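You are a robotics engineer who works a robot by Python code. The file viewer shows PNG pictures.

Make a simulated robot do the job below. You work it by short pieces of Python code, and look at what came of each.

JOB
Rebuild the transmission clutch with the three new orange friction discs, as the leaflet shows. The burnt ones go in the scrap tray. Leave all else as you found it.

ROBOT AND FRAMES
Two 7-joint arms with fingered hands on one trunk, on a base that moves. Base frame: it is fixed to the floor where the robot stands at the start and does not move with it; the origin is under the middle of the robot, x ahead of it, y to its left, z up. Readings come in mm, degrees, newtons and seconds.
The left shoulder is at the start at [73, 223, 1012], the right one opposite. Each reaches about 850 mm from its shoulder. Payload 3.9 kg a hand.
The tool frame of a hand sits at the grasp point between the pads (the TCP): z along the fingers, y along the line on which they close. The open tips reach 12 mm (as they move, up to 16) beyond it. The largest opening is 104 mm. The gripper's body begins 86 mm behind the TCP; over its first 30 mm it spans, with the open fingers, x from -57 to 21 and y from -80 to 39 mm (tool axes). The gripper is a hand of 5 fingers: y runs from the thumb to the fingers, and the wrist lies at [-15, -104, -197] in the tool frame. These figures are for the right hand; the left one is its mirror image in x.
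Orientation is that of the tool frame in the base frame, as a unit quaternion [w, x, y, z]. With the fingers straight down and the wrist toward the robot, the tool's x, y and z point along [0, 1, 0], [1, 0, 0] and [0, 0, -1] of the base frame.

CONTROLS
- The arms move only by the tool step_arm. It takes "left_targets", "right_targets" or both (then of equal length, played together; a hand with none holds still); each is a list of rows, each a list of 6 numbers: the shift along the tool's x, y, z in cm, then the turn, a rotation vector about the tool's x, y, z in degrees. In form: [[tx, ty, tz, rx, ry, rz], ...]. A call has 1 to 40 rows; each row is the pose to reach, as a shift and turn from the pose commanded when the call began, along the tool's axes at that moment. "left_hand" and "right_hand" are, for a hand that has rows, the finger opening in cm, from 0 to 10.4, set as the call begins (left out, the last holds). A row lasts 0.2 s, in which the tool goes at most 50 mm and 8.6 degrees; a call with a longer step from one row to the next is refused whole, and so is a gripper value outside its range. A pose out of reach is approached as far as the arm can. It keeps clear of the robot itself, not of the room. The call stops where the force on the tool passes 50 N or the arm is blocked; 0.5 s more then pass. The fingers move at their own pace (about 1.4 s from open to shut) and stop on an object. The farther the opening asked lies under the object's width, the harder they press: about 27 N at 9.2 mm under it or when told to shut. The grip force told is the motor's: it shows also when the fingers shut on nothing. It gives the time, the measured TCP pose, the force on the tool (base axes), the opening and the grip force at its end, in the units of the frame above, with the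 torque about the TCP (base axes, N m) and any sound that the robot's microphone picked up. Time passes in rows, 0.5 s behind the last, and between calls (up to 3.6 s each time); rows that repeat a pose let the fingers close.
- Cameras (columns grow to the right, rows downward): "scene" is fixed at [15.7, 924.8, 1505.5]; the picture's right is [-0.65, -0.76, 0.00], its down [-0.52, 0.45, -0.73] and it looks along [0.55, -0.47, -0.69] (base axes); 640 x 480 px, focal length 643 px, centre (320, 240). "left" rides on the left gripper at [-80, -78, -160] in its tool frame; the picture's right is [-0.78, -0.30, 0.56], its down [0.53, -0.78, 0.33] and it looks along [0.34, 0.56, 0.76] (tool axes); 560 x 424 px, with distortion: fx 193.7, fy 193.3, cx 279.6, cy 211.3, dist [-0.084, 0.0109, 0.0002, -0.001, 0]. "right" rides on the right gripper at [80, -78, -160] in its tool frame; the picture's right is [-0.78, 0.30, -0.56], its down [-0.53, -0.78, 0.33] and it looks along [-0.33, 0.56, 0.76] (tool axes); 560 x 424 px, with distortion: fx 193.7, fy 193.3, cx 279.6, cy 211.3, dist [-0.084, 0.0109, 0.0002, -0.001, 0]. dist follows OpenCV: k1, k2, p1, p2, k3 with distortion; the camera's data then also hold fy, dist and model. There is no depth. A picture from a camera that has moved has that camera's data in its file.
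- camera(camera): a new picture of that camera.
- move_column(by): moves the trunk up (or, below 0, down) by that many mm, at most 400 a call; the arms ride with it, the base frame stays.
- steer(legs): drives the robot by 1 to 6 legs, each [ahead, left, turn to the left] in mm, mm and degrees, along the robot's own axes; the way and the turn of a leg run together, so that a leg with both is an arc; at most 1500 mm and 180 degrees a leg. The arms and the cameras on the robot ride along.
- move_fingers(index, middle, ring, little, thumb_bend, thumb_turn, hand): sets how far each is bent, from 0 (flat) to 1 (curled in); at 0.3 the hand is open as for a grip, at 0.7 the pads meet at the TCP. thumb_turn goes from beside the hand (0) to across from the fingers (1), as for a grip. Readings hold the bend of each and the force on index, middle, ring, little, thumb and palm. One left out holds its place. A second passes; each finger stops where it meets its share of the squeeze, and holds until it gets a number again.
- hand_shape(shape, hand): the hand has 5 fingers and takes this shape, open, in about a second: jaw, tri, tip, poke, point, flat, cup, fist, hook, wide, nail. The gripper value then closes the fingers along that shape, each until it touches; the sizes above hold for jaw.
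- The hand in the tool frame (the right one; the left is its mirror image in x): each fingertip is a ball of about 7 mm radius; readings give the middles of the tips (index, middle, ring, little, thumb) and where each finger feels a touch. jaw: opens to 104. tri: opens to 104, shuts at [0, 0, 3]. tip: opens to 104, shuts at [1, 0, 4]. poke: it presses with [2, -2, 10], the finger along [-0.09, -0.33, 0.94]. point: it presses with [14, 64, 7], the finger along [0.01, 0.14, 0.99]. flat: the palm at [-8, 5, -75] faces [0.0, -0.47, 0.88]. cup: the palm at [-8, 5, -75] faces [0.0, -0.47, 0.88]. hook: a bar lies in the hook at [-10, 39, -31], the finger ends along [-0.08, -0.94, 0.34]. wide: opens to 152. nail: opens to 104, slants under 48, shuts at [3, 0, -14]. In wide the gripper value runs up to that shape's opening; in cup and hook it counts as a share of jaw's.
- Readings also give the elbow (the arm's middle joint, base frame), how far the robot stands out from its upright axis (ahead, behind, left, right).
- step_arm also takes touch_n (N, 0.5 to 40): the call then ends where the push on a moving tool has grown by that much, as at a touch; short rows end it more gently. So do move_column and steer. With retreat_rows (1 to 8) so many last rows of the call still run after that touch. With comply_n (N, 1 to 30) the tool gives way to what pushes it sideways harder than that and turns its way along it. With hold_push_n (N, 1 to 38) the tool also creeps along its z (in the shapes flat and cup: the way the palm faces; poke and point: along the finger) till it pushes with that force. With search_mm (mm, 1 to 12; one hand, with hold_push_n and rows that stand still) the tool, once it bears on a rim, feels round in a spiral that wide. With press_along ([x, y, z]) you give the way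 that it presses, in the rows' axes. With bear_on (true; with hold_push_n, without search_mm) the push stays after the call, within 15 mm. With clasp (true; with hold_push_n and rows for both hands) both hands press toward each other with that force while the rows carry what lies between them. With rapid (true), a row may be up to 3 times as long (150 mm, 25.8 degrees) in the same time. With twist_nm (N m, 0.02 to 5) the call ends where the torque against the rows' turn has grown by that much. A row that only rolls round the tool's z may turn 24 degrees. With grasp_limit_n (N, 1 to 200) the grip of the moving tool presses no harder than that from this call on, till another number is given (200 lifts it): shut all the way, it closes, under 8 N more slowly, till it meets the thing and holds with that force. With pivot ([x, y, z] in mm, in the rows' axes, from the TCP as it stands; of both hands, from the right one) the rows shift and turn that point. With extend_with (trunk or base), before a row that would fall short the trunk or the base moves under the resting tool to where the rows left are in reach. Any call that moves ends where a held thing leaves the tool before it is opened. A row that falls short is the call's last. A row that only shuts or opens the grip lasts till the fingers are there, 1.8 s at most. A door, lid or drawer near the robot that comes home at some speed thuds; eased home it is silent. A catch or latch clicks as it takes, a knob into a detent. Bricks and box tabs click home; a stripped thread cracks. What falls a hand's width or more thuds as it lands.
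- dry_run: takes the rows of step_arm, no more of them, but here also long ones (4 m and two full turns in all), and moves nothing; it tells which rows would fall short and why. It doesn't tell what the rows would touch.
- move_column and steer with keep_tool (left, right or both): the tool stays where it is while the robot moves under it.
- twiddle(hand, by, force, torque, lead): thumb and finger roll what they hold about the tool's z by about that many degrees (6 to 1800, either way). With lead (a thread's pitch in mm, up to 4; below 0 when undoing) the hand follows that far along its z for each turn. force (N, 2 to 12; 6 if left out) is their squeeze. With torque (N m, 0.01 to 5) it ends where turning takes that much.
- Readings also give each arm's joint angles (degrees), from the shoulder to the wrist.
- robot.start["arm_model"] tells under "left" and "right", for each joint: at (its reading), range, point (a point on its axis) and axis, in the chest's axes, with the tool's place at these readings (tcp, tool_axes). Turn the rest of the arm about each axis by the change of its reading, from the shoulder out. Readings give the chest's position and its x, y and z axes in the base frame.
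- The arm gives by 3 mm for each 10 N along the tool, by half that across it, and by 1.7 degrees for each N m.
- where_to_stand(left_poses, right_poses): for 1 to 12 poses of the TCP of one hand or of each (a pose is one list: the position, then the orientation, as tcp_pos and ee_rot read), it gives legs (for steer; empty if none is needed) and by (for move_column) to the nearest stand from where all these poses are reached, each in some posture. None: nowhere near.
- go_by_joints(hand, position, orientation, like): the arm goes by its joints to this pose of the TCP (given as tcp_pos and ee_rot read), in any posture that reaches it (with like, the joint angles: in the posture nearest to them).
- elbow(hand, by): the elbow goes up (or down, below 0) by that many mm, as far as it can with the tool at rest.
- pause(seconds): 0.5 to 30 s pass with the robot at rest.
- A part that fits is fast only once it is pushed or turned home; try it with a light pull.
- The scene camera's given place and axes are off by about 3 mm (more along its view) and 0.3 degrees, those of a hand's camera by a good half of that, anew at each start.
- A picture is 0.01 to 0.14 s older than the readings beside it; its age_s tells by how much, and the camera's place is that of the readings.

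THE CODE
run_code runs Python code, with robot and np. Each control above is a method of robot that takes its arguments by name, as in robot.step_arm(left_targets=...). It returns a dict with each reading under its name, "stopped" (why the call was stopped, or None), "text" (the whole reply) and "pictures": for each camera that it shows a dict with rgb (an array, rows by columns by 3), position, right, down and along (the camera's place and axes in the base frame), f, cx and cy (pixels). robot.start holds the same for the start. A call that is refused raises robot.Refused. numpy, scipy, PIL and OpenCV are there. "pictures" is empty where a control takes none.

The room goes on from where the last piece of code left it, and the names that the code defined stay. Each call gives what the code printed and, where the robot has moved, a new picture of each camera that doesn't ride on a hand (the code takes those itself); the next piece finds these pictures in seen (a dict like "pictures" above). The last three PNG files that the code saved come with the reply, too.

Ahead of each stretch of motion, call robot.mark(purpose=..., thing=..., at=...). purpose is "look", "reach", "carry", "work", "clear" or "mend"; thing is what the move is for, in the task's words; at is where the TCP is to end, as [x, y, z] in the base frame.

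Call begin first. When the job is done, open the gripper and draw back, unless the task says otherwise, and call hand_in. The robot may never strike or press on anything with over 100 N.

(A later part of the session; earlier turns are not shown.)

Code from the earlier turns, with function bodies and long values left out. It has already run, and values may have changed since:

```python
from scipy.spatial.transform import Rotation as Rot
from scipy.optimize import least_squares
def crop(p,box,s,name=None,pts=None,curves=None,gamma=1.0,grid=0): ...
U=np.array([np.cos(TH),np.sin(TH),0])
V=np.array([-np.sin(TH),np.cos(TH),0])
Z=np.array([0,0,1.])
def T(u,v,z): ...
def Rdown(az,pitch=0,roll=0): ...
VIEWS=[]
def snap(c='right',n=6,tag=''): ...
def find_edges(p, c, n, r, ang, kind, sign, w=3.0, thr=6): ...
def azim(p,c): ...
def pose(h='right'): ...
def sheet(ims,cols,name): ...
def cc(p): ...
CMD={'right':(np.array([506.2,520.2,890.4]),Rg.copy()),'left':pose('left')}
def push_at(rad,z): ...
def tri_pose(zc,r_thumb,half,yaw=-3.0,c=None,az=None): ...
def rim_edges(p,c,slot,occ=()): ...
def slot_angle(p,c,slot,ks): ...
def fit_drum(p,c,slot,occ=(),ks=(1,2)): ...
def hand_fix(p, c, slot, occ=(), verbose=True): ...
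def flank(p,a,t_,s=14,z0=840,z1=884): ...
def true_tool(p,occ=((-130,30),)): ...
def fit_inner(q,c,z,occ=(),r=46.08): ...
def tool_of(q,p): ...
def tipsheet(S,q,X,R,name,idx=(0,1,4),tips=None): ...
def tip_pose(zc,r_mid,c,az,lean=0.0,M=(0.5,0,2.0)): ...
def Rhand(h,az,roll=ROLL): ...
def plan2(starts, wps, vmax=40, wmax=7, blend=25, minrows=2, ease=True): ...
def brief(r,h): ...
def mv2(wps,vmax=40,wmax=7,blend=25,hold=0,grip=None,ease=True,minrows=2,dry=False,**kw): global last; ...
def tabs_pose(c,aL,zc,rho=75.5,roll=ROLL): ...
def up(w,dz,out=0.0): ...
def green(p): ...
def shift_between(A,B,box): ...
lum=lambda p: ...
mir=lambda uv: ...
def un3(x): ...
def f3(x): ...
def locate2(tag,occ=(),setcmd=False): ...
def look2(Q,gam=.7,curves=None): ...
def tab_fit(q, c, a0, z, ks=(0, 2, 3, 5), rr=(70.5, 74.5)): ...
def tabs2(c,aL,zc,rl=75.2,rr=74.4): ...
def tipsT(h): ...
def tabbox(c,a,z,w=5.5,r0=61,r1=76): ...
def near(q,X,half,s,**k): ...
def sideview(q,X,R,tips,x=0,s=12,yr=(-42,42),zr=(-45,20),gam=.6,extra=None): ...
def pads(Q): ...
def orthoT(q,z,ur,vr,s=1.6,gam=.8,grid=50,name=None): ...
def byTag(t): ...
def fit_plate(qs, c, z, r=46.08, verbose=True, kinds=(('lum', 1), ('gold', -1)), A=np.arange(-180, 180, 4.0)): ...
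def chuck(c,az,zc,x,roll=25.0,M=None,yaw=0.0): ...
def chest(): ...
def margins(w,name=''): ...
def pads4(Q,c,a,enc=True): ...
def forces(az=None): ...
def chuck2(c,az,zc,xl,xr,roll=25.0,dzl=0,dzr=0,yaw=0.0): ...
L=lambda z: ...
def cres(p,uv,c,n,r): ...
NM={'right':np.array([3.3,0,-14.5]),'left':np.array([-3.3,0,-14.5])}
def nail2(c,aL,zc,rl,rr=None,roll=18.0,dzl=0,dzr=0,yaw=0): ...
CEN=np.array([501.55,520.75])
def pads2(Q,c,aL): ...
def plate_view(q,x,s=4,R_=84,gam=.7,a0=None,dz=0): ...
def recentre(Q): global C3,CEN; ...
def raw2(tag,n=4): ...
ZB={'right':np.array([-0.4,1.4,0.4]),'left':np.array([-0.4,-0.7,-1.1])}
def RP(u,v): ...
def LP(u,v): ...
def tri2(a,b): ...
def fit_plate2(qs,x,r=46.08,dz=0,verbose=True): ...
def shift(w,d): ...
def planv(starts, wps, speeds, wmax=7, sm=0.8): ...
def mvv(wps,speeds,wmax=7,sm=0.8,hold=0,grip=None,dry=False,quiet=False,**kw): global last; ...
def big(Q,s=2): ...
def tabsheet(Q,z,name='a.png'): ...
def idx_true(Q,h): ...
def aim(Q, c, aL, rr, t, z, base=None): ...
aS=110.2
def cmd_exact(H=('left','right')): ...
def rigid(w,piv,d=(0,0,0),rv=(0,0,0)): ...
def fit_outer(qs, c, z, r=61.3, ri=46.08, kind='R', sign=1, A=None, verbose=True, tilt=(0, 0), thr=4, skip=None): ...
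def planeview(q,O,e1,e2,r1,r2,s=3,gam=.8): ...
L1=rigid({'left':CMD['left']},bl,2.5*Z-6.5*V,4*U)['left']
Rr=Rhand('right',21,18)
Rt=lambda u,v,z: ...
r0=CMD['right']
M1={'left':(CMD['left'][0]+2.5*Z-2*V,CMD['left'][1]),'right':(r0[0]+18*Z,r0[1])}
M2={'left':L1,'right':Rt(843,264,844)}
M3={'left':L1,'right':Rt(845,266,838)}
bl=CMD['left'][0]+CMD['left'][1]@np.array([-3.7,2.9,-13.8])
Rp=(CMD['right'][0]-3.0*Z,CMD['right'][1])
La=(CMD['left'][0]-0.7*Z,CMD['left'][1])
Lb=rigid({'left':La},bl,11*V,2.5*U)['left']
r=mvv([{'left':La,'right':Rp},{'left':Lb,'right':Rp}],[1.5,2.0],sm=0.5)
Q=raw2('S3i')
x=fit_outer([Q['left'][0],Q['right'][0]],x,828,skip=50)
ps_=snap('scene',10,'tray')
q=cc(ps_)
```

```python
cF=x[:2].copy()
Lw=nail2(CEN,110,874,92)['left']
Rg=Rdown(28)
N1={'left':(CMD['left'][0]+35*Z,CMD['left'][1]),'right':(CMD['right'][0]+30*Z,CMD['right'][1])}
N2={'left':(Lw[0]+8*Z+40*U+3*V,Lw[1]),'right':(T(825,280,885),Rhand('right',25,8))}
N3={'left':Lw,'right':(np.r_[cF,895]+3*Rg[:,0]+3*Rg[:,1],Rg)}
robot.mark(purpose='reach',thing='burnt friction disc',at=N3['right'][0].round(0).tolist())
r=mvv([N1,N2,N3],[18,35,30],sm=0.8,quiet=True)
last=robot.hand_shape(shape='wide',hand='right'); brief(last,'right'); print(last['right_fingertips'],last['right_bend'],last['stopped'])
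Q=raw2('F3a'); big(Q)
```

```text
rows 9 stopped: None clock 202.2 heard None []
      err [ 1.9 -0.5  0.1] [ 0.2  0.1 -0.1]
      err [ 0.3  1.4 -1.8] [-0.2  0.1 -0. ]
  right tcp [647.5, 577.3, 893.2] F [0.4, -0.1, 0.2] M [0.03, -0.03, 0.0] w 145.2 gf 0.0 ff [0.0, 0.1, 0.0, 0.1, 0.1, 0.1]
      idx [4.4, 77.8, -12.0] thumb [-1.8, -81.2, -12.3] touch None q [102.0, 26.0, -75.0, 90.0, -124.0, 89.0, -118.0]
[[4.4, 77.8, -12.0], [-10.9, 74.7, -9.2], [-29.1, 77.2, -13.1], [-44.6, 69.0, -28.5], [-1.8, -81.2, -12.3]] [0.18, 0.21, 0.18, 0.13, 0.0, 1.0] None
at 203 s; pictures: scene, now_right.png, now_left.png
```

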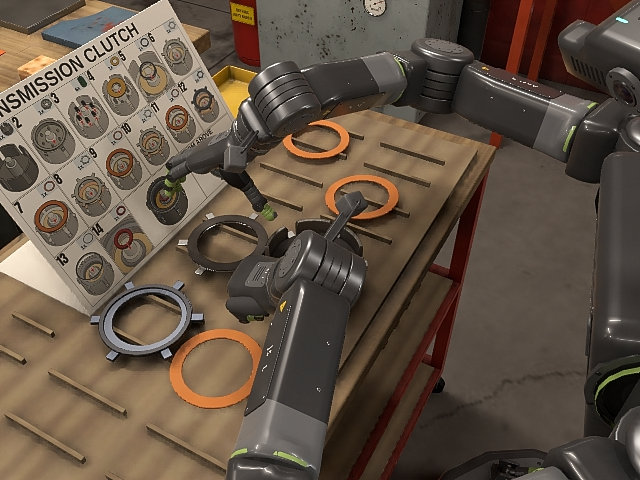

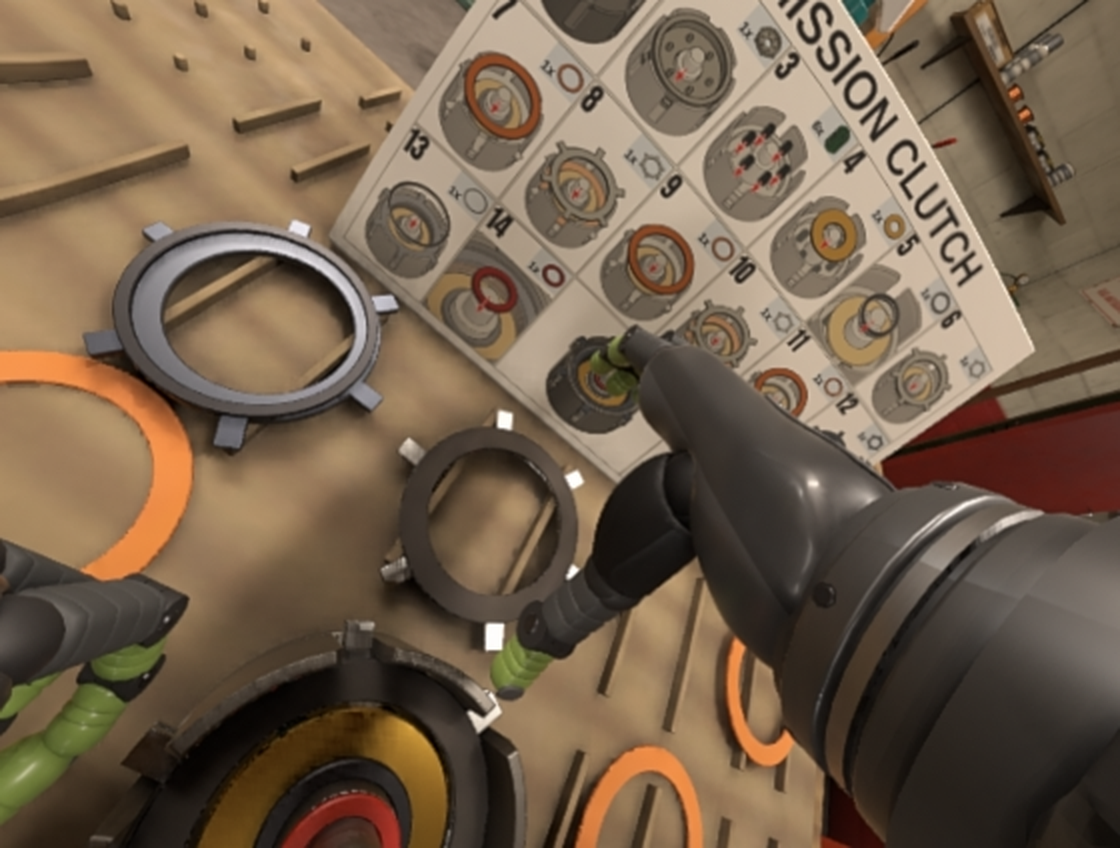

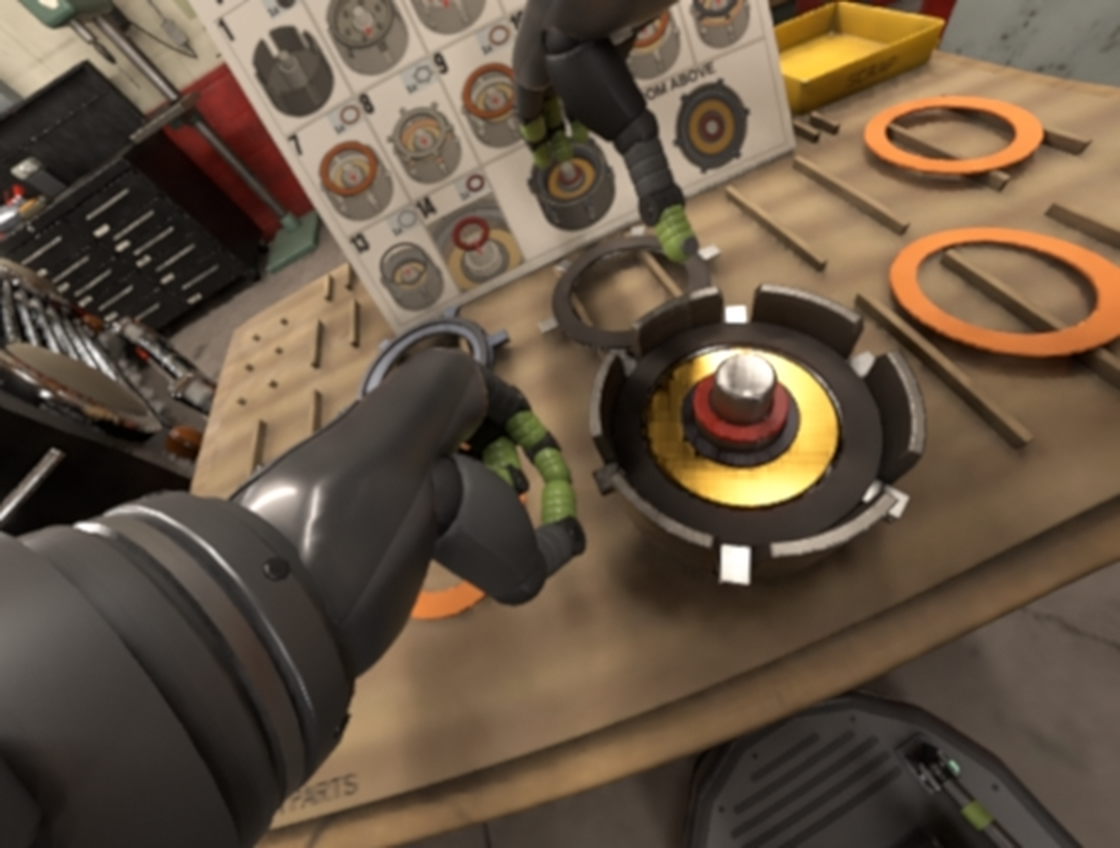

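```python
def fit_flat(q,c,z,r=61.3,ri=46.08,kind='R',sign=1,skip=None,thr=4,verbose=True,ws=(6,4,3,2.5),A=None):
    x=np.array(c[:2],float); A=np.arange(-180,180,3.) if A is None else A; n=np.array([0,0,1.])
    for w in ws:
        az=azim(q,x); rel=np.abs((A-az+180)%360-180); ok=np.ones(len(A),bool) if skip is None else np.abs((A-skip+30)%60-30)>10
        e=(find_edges(q,np.r_[x,z],n,r,A[(rel>95)&ok],kind,sign,w,thr),find_edges(q,np.r_[x,z],n,ri,A[rel<75],kind,-sign,w,thr))
        s=least_squares(lambda x:np.r_[cres(q,e[0],np.r_[x,z],n,r),cres(q,e[1],np.r_[x,z],n,ri)],x,loss='cauchy',f_scale=.4); x=s.x
    if verbose: print(q['tag'],'flat ring',x.round(2),'uv',round(x@U[:2],1),round(x@V[:2],1),'mad',np.median(np.abs(s.fun)).round(2),len(e[0]),len(e[1]))
    return x
cR_=fit_flat(Q['right'][0],cF,828.1,skip=50)
xx=fit_outer([Q['right'][0]],cF,828.1,skip=50)
im1=plate_view(Q['right'][0],np.r_[cR_,824.1,0,0],s=4,a0=50.2)
im2=plate_view(Q['right'][0],np.r_[T(820,478,826.6),0,0],s=4,a0=50.2)
sheet([im1,im2],2,'a.png')
X,R=Q['right'][1],Q['right'][2]
print(X,pose('right')[0],CMD['right'][0])
sideview(Q['right'][0],X,R,np.array(last['right_fingertips'])[[0,4]],x=0,s=5,yr=(-110,110),zr=(-100,25)).save('b.png')
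```

```text
RF3a flat ring [648.43 571.12] uv 810.0 300.8 mad 0.26 28 45
ring [648.97 570.58 826.79] uv 810.3 300.1 slope deg (far, left) [1.8 0.8] mad 0.2 [(28, 44)]
[648.63 577.13 895.36] [647.5 577.3 893.2] [647.33 575.83 895.  ]
view dir in tool [ 0.4  -0.41 -0.82]
at 203 s; pictures: a.png, b.png
```

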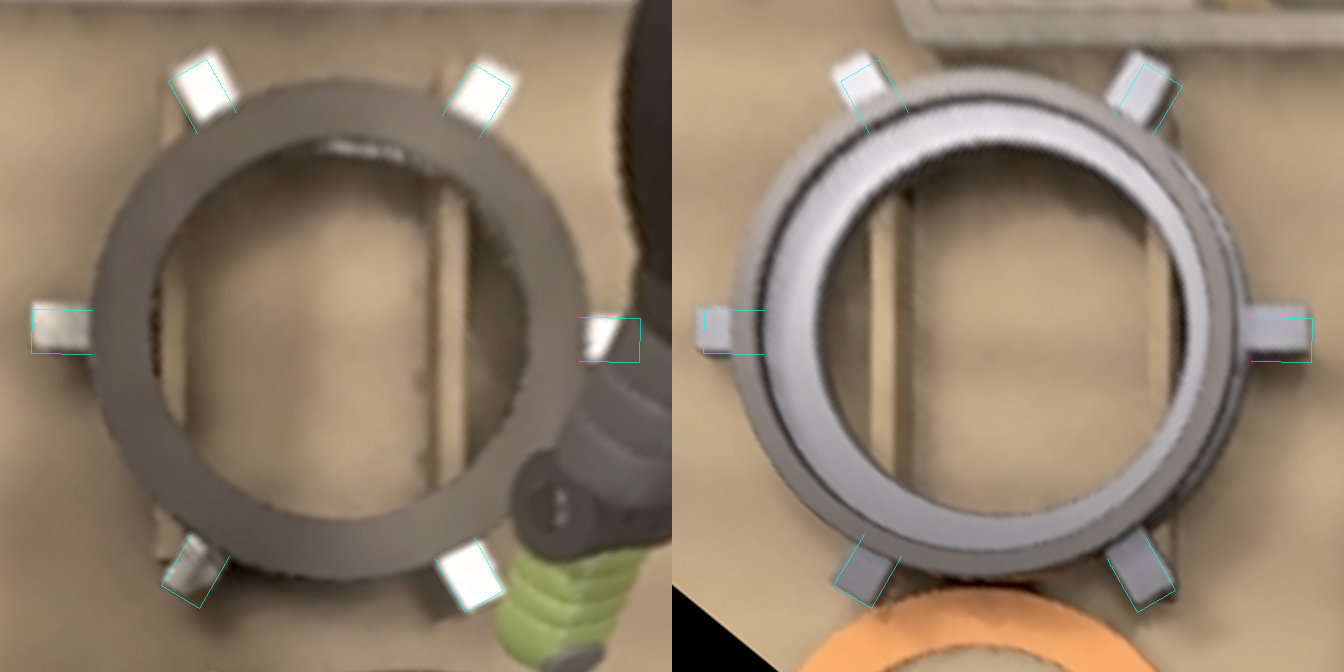

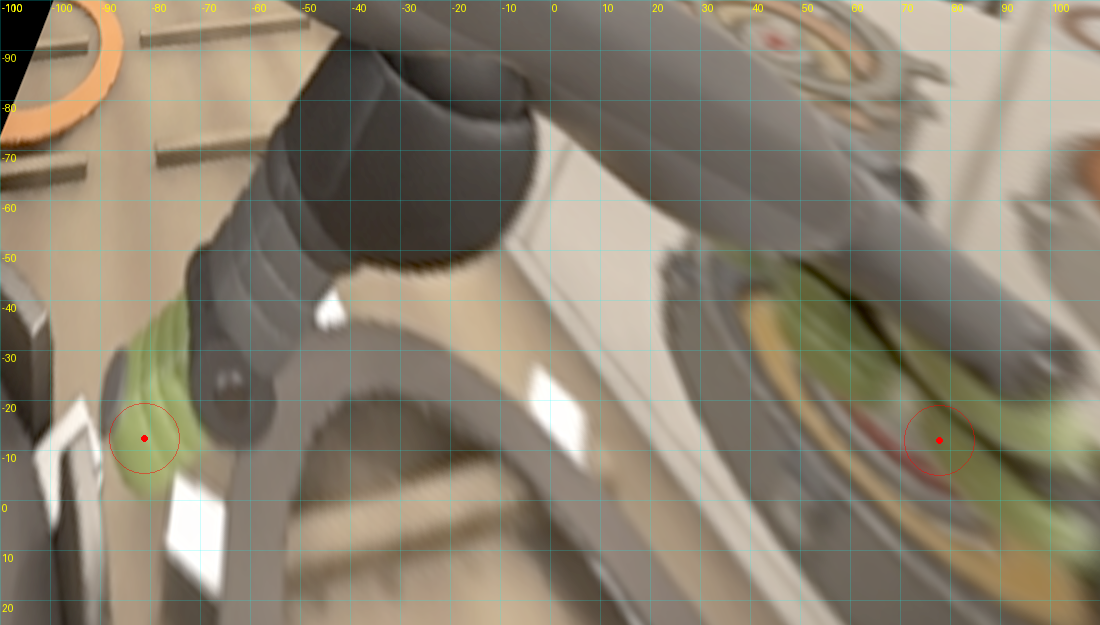

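```python
cF=T(809.5,301.3,0)[:2]
G1=(np.r_[cF,870]+3*Rg[:,0]+4.5*Rg[:,1],Rg); G2=(np.r_[cF,830]+3*Rg[:,0]+2.0*Rg[:,1],Rg)
G0=(CMD['right'][0]-6*Z+3*Rg[:,1],Rg)
robot.mark(purpose='reach',thing='burnt friction disc',at=G2[0].round(0).tolist())
r=mvv([{'right':G0},{'right':G1},{'right':G2}],[4,12,10],sm=0.6,grip=13.4,grasp_limit_n=6)
print(last['right_fingertips'],last['right_bend'])
Q=raw2('F3b')
X,R=Q['right'][1],Q['right'][2]
print('cam tcp',X, 'tips',[(round((p-np.r_[cF,0])@Rg[:,0],1),round((p-np.r_[cF,0])@Rg[:,1],1),round(p[2],1)) for p in X+np.array(last['right_fingertips'])@R.T])
ps_=snap('scene',8,'F3b')
sideview(cc(ps_),X,R,np.array(last['right_fingertips'])[[0,4]],x=2,s=5,yr=(-110,110),zr=(-100,25)).save('b.png')
crop(Q['right'][0],(180,130,380,380),4,'a.png',gamma=.8)
```

```text
rows 9 stopped: None clock 206.2 heard None []
  right tcp [648.8, 574.5, 828.2] F [-0.2, 0.3, 0.2] M [-0.03, 0.0, -0.02] w 134.4 gf 0.0 ff [0.0, 0.1, 0.0, 0.0, 0.0, 0.0]
      idx [6.1, 73.0, -6.6] thumb [-0.3, -74.5, -7.7] touch None q [96.0, 27.0, -78.0, 93.0, -129.0, 84.0, -114.0]
      err [ 0.7 -0.5 -1.8] [-0.1 -0.1 -0. ]
[[6.1, 73.0, -6.6], [-11.4, 73.8, -5.1], [-27.2, 74.0, -10.8], [-43.4, 68.7, -28.0], [-0.3, -74.5, -7.7]] [0.22, 0.22, 0.2, 0.13, 0.0, 1.0]
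cam tcp [647.51 576.31 830.26] tips [(np.float64(10.6), np.float64(75.1), np.float64(836.9)), (np.float64(-6.9), np.float64(75.9), np.float64(835.4)), (np.float64(-22.7), np.float64(76.1), np.float64(841.1)), (np.float64(-39.0), np.float64(70.8), np.float64(858.3)), (np.float64(4.2), np.float64(-72.4), np.float64(837.9))]
view dir in tool [ 0.61 -0.4  -0.69]
at 206 s; pictures: scene, b.png, a.png
```

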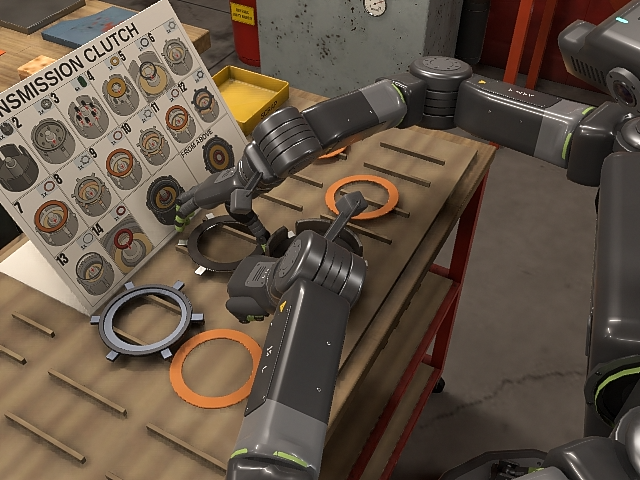

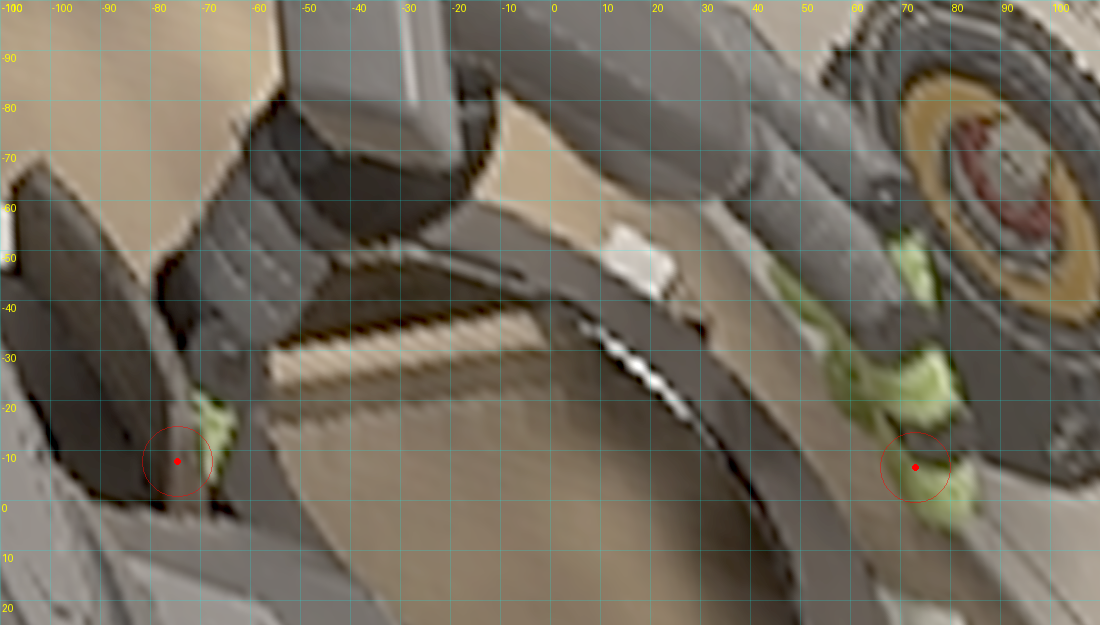

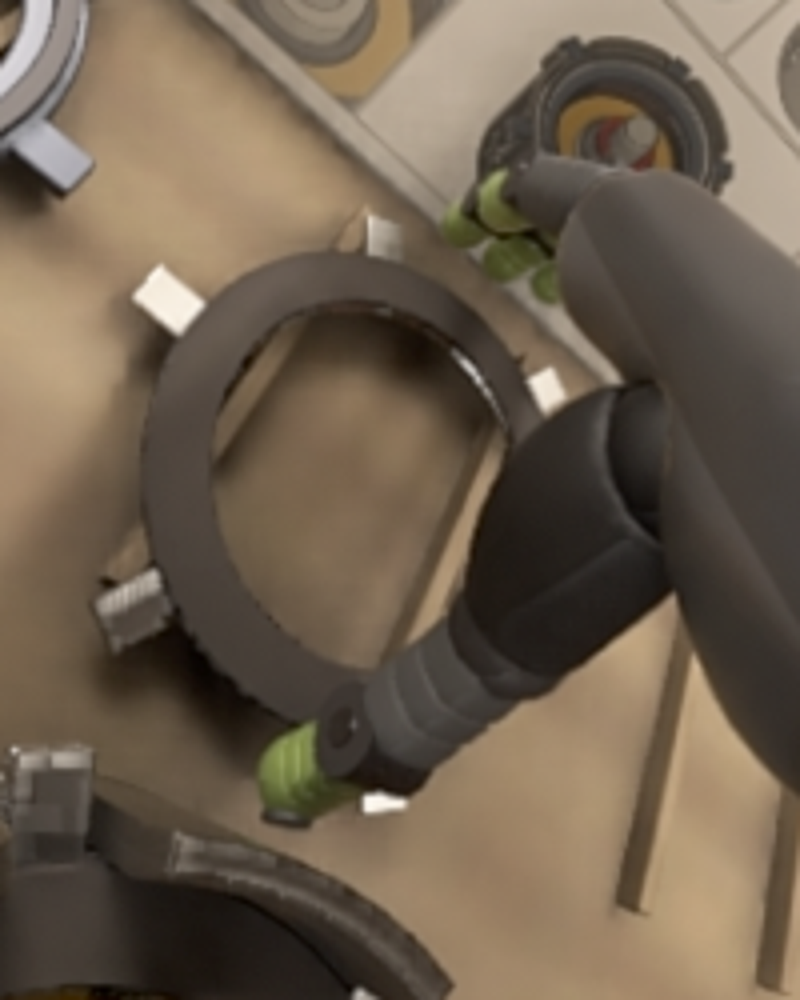

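```python
Rg2=Rg@Rot.from_euler('y',-2,degrees=True).as_matrix()@Rot.from_euler('x',-0.6,degrees=True).as_matrix()
print('finger side dz',(Rg2@[0,66,0])[2],'ring dz',(Rg2@[-27,0,0])[2])
G3=(np.r_[cF,826.1]+2.0*Rg[:,0]+0.3*Rg[:,1],Rg2)
robot.mark(purpose='reach',thing='burnt friction disc',at=G3[0].round(0).tolist())
r=mvv([{'right':G3}],[4],sm=0.4,quiet=True)
last=robot.step_arm(right_targets=[[0,0,0,0,0,0]],right_hand=10.6,grasp_limit_n=6); brief(last,'right'); print(last['right_fingertips'],last['stopped'],last['clock'])
Q=raw2('F3c'); X,R=Q['right'][1],Q['right'][2]
print('cam tcp',X, 'tips',[np.round([(p-np.r_[cF,0])@Rg[:,0],(p-np.r_[cF,0])@Rg[:,1],p[2]],1).tolist() for p in X+np.array(last['right_fingertips'])@R.T])
crop(Q['right'][0],(180,130,380,380),4,'a.png',gamma=.8)
```

```text
finger side dz 0.6907167292278206 ring dz 0.942286410967526
rows 2 stopped: None clock 207.0 heard None []
      err [-0.7  0.7 -0.5] [-0.2  0.1 -0. ]
  right tcp [646.6, 574.1, 826.1] F [0.14, 0.04, 0.55] M [0.05, -0.05, 0.01] w 117.8 gf 5.2 ff [4.2, 2.6, 0.7, 0.1, 7.5, 0.0]
      idx [6.4, 65.5, -0.4] thumb [1.7, -66.4, -3.7] touch [[6.4, 60.2, 0.2], [-11.1, 60.4, 0.4], [-24.5, 54.5, 0.4], None, [0.6, -60.8, -1.6]] q [96.0, 27.0, -79.0, 93.0, -131.0, 85.0, -114.0]
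[[6.4, 65.5, -0.4], [-10.9, 64.9, 0.8], [-27.2, 59.4, -0.4], [-43.0, 56.2, -18.8], [1.7, -66.4, -3.7]] None 208.4
cam tcp [645.63 574.05 826.97] tips [[9.8, 64.9, 828.0], [-7.5, 64.3, 827.4], [-23.7, 58.8, 829.1], [-38.9, 55.4, 848.0], [5.1, -67.1, 829.7]]
at 208 s; pictures: scene, a.png
```

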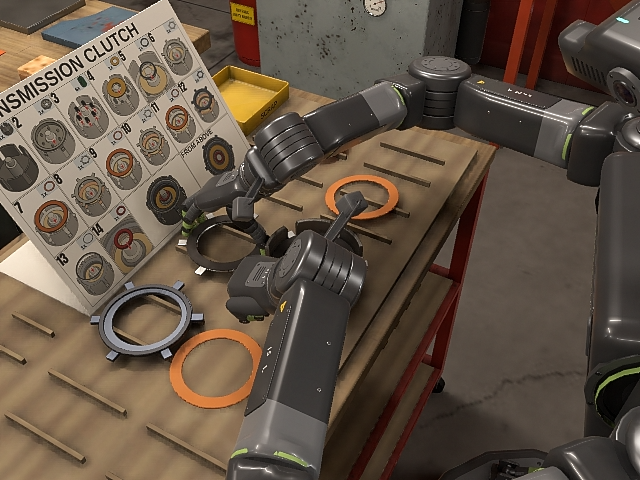

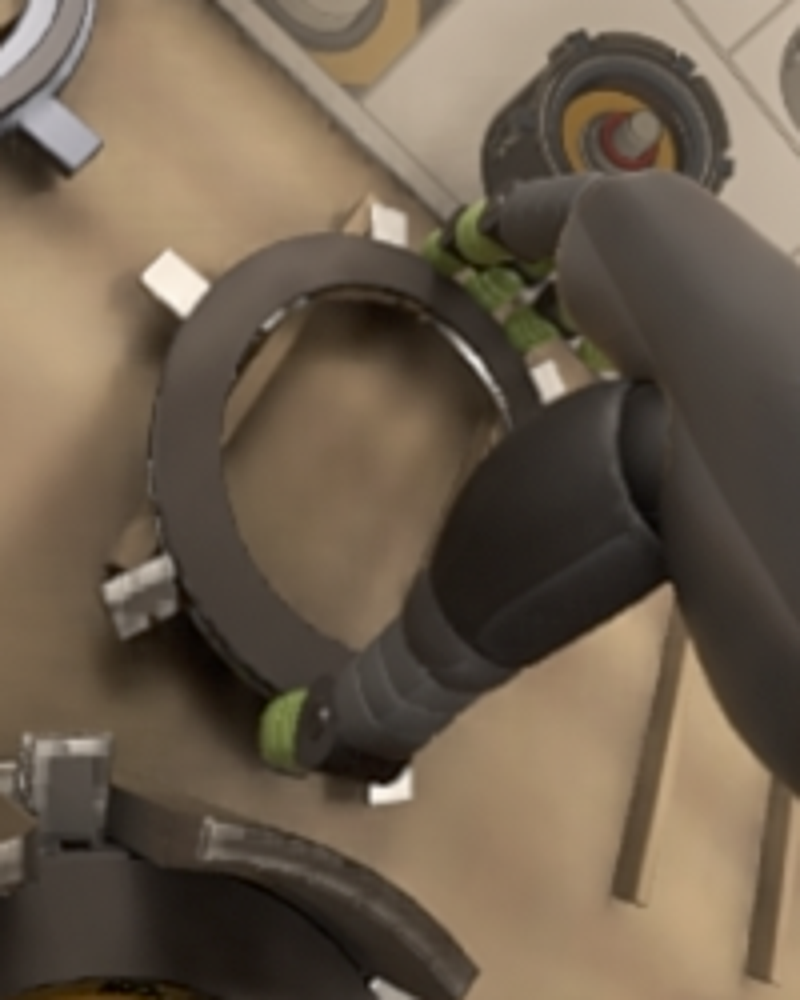

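```python
G4=(G3[0]+10*Z,Rg2)
robot.mark(purpose='carry',thing='burnt friction disc',at=G4[0].round(0).tolist())
r=mvv([{'right':G4}],[4],sm=0.6)
Q=raw2('F3d')
crop(Q['right'][0],(180,130,380,380),4,'a.png',gamma=.8)
near(Q['left'][0],np.r_[cF,830],55,9,gamma=.7).save('b.png')
```

```text
rows 4 stopped: None clock 209.5 heard None []
  right tcp [647.7, 572.6, 834.9] F [-0.7, 0.4, -0.4] M [-0.01, 0.02, -0.02] w 116.7 gf 5.8 ff [3.6, 2.6, 1.5, 0.0, 7.9, 0.0]
      idx [6.4, 65.5, -0.4] thumb [-0.2, -65.6, -2.4] touch [[7.0, 60.2, 1.0], [-11.2, 59.2, 0.8], [-25.5, 53.2, 1.5], None, [-0.2, -60.4, -1.8]] q [97.0, 27.0, -79.0, 93.0, -130.0, 86.0, -114.0]
      err [ 0.6 -0.7 -1.2] [-0.1 -0.1  0.1]
at 210 s; pictures: scene, a.png, b.png
```

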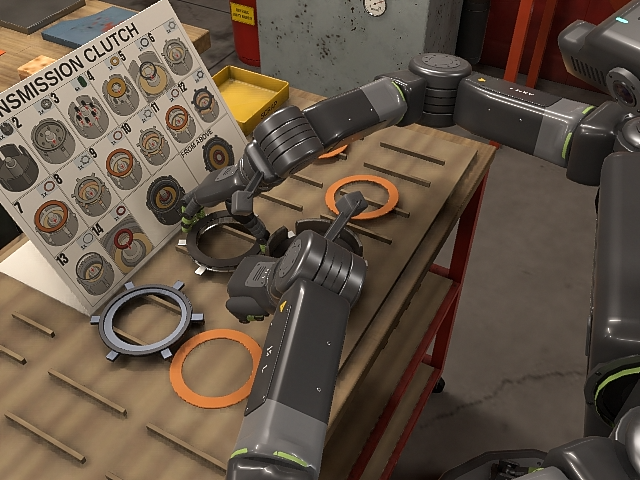

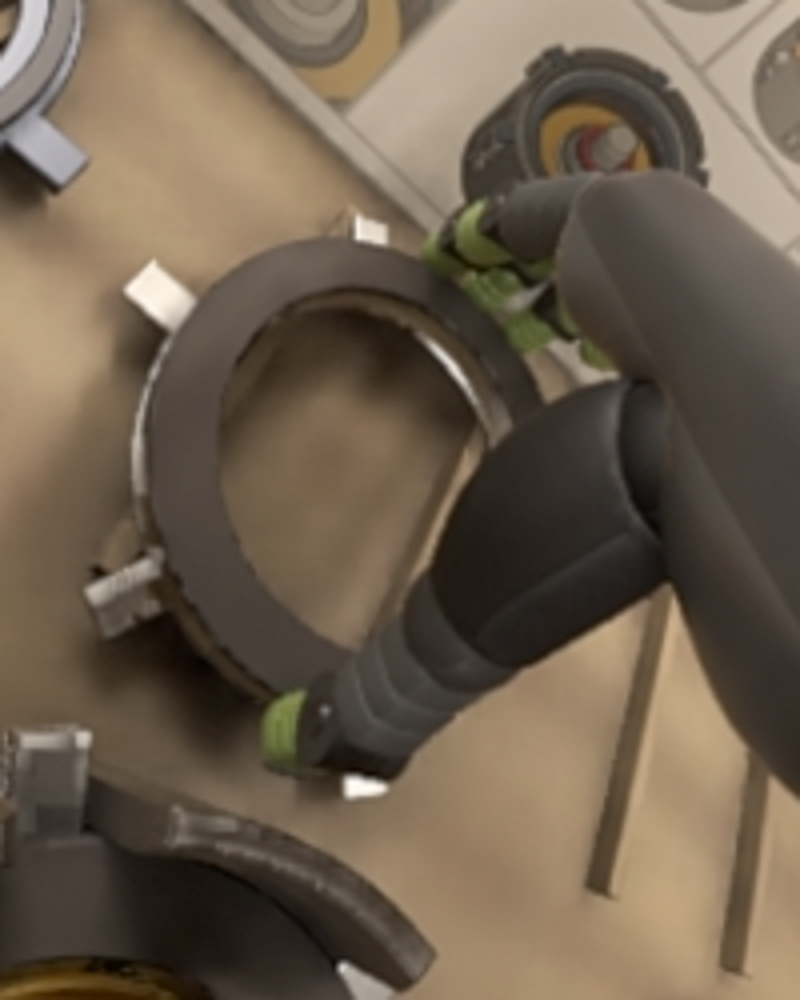

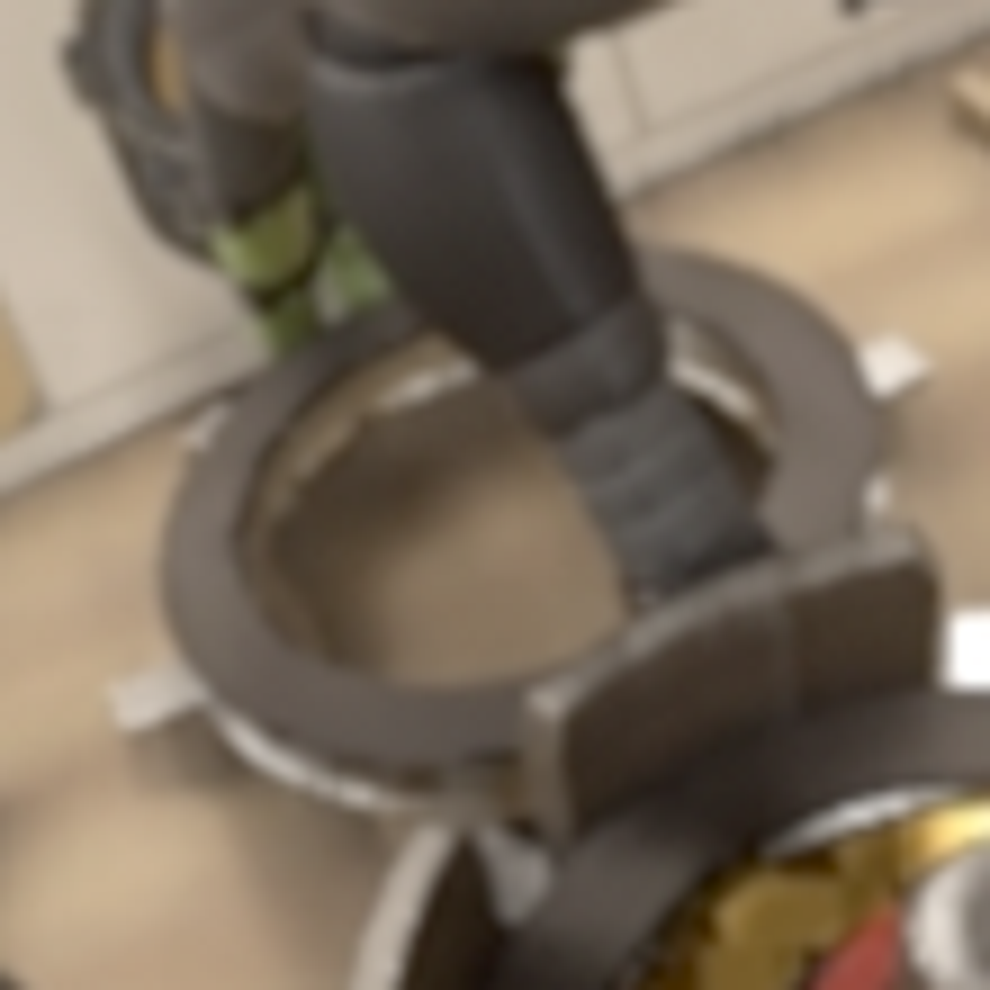

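```python
trc=np.array([(873,375),(927,224),(1062,275),(1008,426),(873,375)],float)
print([(round(p@U[:2]),round(p@V[:2])) for p in trc])
def dense(Pts,n=10): return np.concatenate([np.linspace(a,b,n) for a,b in zip(Pts[:-1],Pts[1:])])
cur=[(dense(np.c_[trc,np.full(5,847)]),(255,0,0,255)),(dense(np.c_[trc,np.full(5,803)]),(0,255,255,255))]
ps_=snap('scene',10,'tray2')
ims=[near(cc(ps_),np.array([967,325,830]),55,5,curves=cur)]
for tg in ('RS3f','RS3h','LF3a'):
    p=[v for v in VIEWS if v['tag']==tg][-1]; q=dict(cc(p)); q['position']=q['position']+ZB[p['cam']]
    ims.append(near(q,np.array([967,325,830]),55,5,curves=cur))
sheet(ims,2,'a.png')
```

```text
[(949, 37), (946, -123), (1090, -124), (1094, 36), (949, 37)]
at 210 s; pictures: a.png
```

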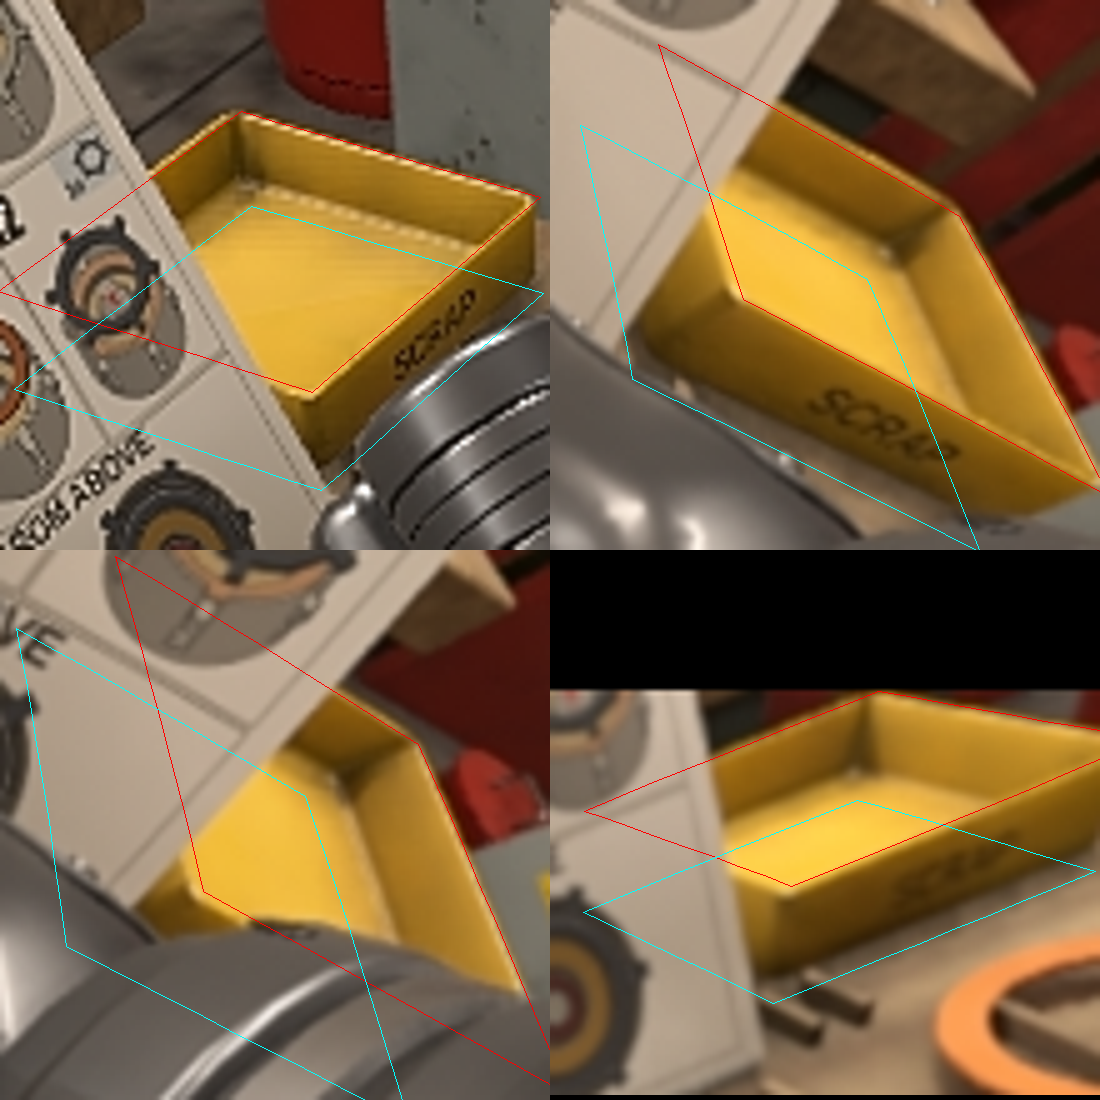

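```python
def Rw(az,pitch=0): return Rdown(az)@Rot.from_euler('y',-2,degrees=True).as_matrix()@Rot.from_euler('x',-0.6-pitch,degrees=True).as_matrix()
DOFF=np.array([-2.5,0,0.5])   # disc's top centre in the right tool frame
def disc_at(u,v,z,az,pitch=0):
    R=Rw(az,pitch); return {'right':(T(u,v,z)-R@DOFF,R)}
TRAYPATH=[disc_at(812,292,866,28),disc_at(830,70,876,12,3),disc_at(905,-42,879,3,8),disc_at(1021,-50,876,0,12)]
cpos,cR=chest()
for w in TRAYPATH+[disc_at(1023,-50,846,0,12)]:
    margins(w); X,R=w['right']; c=X+R@[80,-78,-160]; print('   cam uvz',round(c@U),round(c@V),round(c[2]),'leaflet u',round(894+(c[2]-811.6)*.6))
ps=mvv(TRAYPATH,[15,38,38,30],sm=1.2,dry=True)
```

```text
r q[100, 27, -77, 93, -127, 87, -117] err 0.0 margin 28(j6)
   cam uvz 722 370 1023 leaflet u 1021
 r q[98, 56, -74, 102, -127, 85, -119] err 0.0 margin 30(j6)
   cam uvz 757 171 1028 leaflet u 1024
 r q[98, 58, -75, 83, -131, 74, -127] err 0.0 margin 33(j5)
   cam uvz 836 73 1023 leaflet u 1021
 r q[102, 37, -77, 43, -132, 59, -138] err 0.0 margin 32(j5)
   cam uvz 949 71 1013 leaflet u 1015
 r q[99, 37, -78, 42, -133, 56, -136] err 0.0 margin 31(j5)
   cam uvz 951 71 983 leaflet u 997
18 rows every row is in reach
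right fingertips at the last pose, as now bent (base frame): [[1034.0, 328.0, 891.0], [1034.0, 311.0, 890.0], [1029.0, 294.0, 890.0], [1021.0, 280.0, 909.0], [906.0, 321.0, 864.0]]
at 210 s; pictures: scene
```

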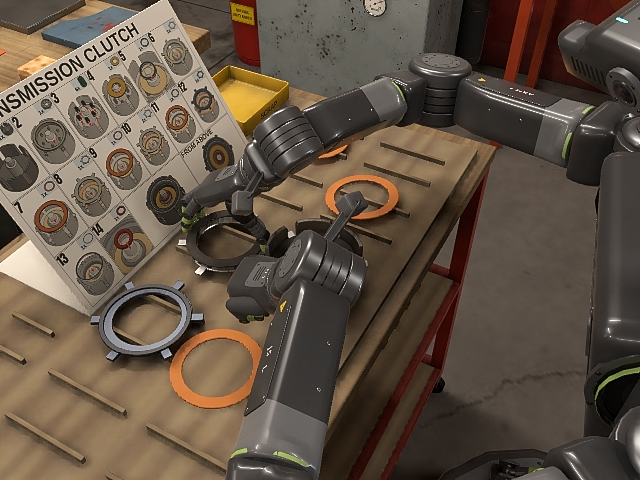

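```python
robot.mark(purpose='carry',thing='burnt friction disc',at=TRAYPATH[-1]['right'][0].round(0).tolist())
r=mvv(TRAYPATH,[15,38,38,30],sm=1.2)
print(last['chest position'])
Q=raw2('F3e'); q=Q['right'][0]
cur=[(dense(np.c_[trc,np.full(5,847)]),(255,0,0,255))]
crop(q,(120,100,420,400),3.5,'a.png',curves=cur)
ps_=snap('scene',6,'F3e'); near(cc(ps_),np.array([967,325,860]),80,6,curves=cur).save('b.png')
```

```text
rows 18 stopped: stopped in row 7 (right hand): the held thing left the tool; the commanded pose is now the measured one clock 211.3 heard None []
  right tcp [687.5, 493.5, 869.8] F [-0.1, 0.9, -1.0] M [-0.01, -0.01, 0.05] w 93.0 gf 5.7 ff [0.1, 0.0, 0.1, 0.0, 0.0, 0.0]
      idx [5.9, 55.0, 3.3] thumb [0.1, -55.5, 1.6] touch None q [100.0, 39.0, -76.0, 99.0, -127.0, 87.0, -116.0]
      err [-0.6  1.4 -0.6] [-0.1 -0.1  0.4]
[96.1, 352.3, 1022.0]
at 212 s; pictures: scene, a.png, b.png
```

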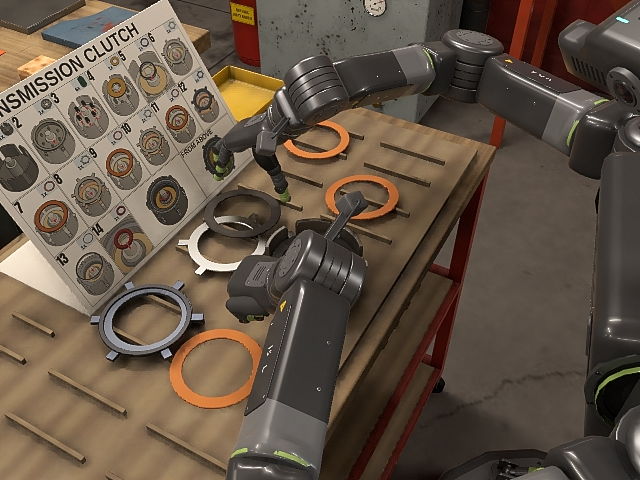

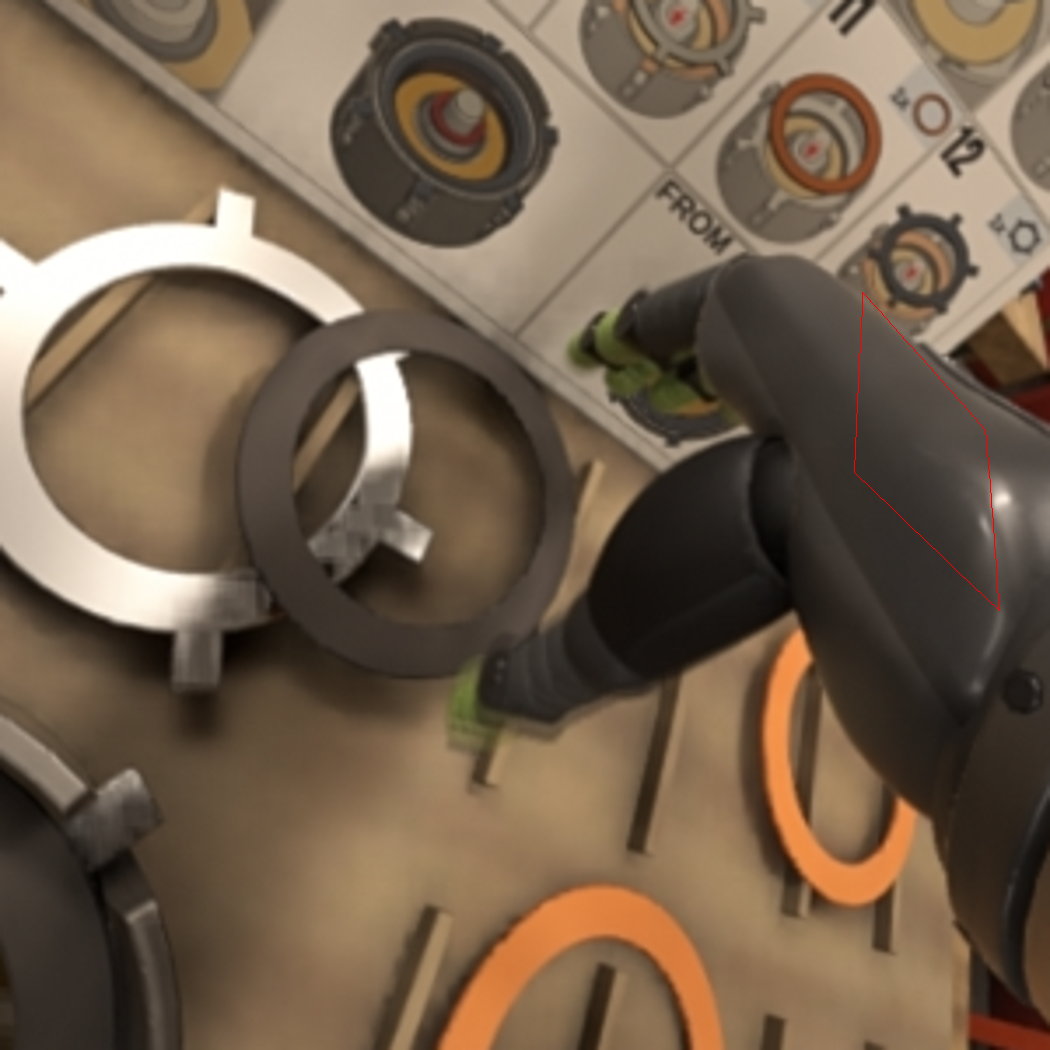

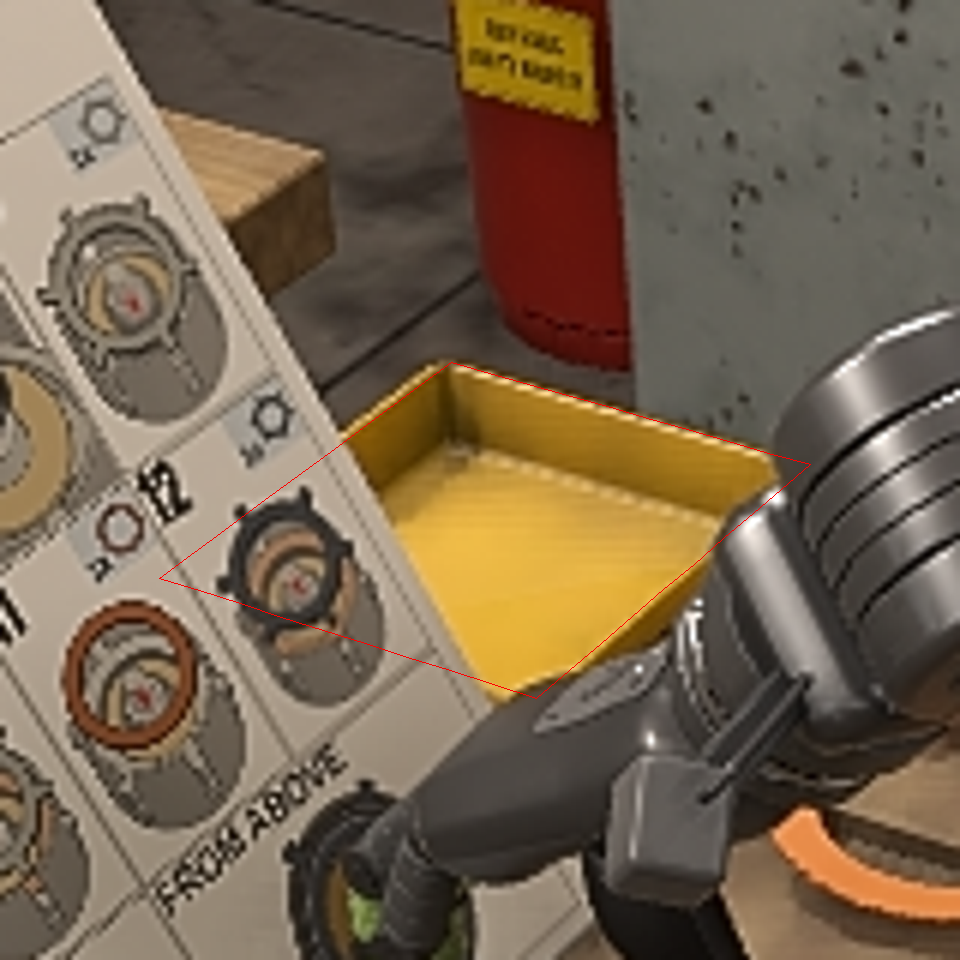

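```python
CMD.update(cmd_exact(('right',)))
Q=raw2('F3f')
q=Q['right'][0]
c0=T(812,228,0)
x=fit_outer([q],c0,827.5)
cflat=fit_flat(q,x,827.8)
im=orthoT(q,826,(730,900),(140,390),s=4,grid=20); im.save('a.png')
ps_=snap('scene',8,'F3f'); orthoT(cc(ps_),826,(730,900),(140,390),s=4,grid=20).save('b.png')
print(last['right_bend'])
for v in VIEWS[-12:]:
    if v['cam']=='right': print(v['tag'],v['read']['right_bend'],v['read']['right_grip_width'],v['read']['right_fingertips'][4])
```

```text
ring [675.71 506.4  821.78] uv 812.3 230.6 slope deg (far, left) [ 3.1 10.3] mad 0.53 [(45, 27)]
RF3f flat ring [671.69 513.08] uv 811.0 238.3 mad 0.84 42 29
[0.33, 0.3, 0.3, 0.29, 0.36, 0.97]
RF3c [0.27, 0.27, 0.3, 0.33, 0.07, 0.97] 117.8 [1.7, -66.4, -3.7]
RF3d [0.27, 0.27, 0.31, 0.33, 0.09, 0.97] 116.7 [-0.2, -65.6, -2.4]
RF3e [0.33, 0.3, 0.3, 0.29, 0.36, 0.97] 93.0 [0.1, -55.5, 1.6]
RF3f [0.33, 0.3, 0.3, 0.29, 0.36, 0.97] 93.0 [0.1, -55.5, 1.6]
at 212 s; pictures: scene, a.png, b.png
```

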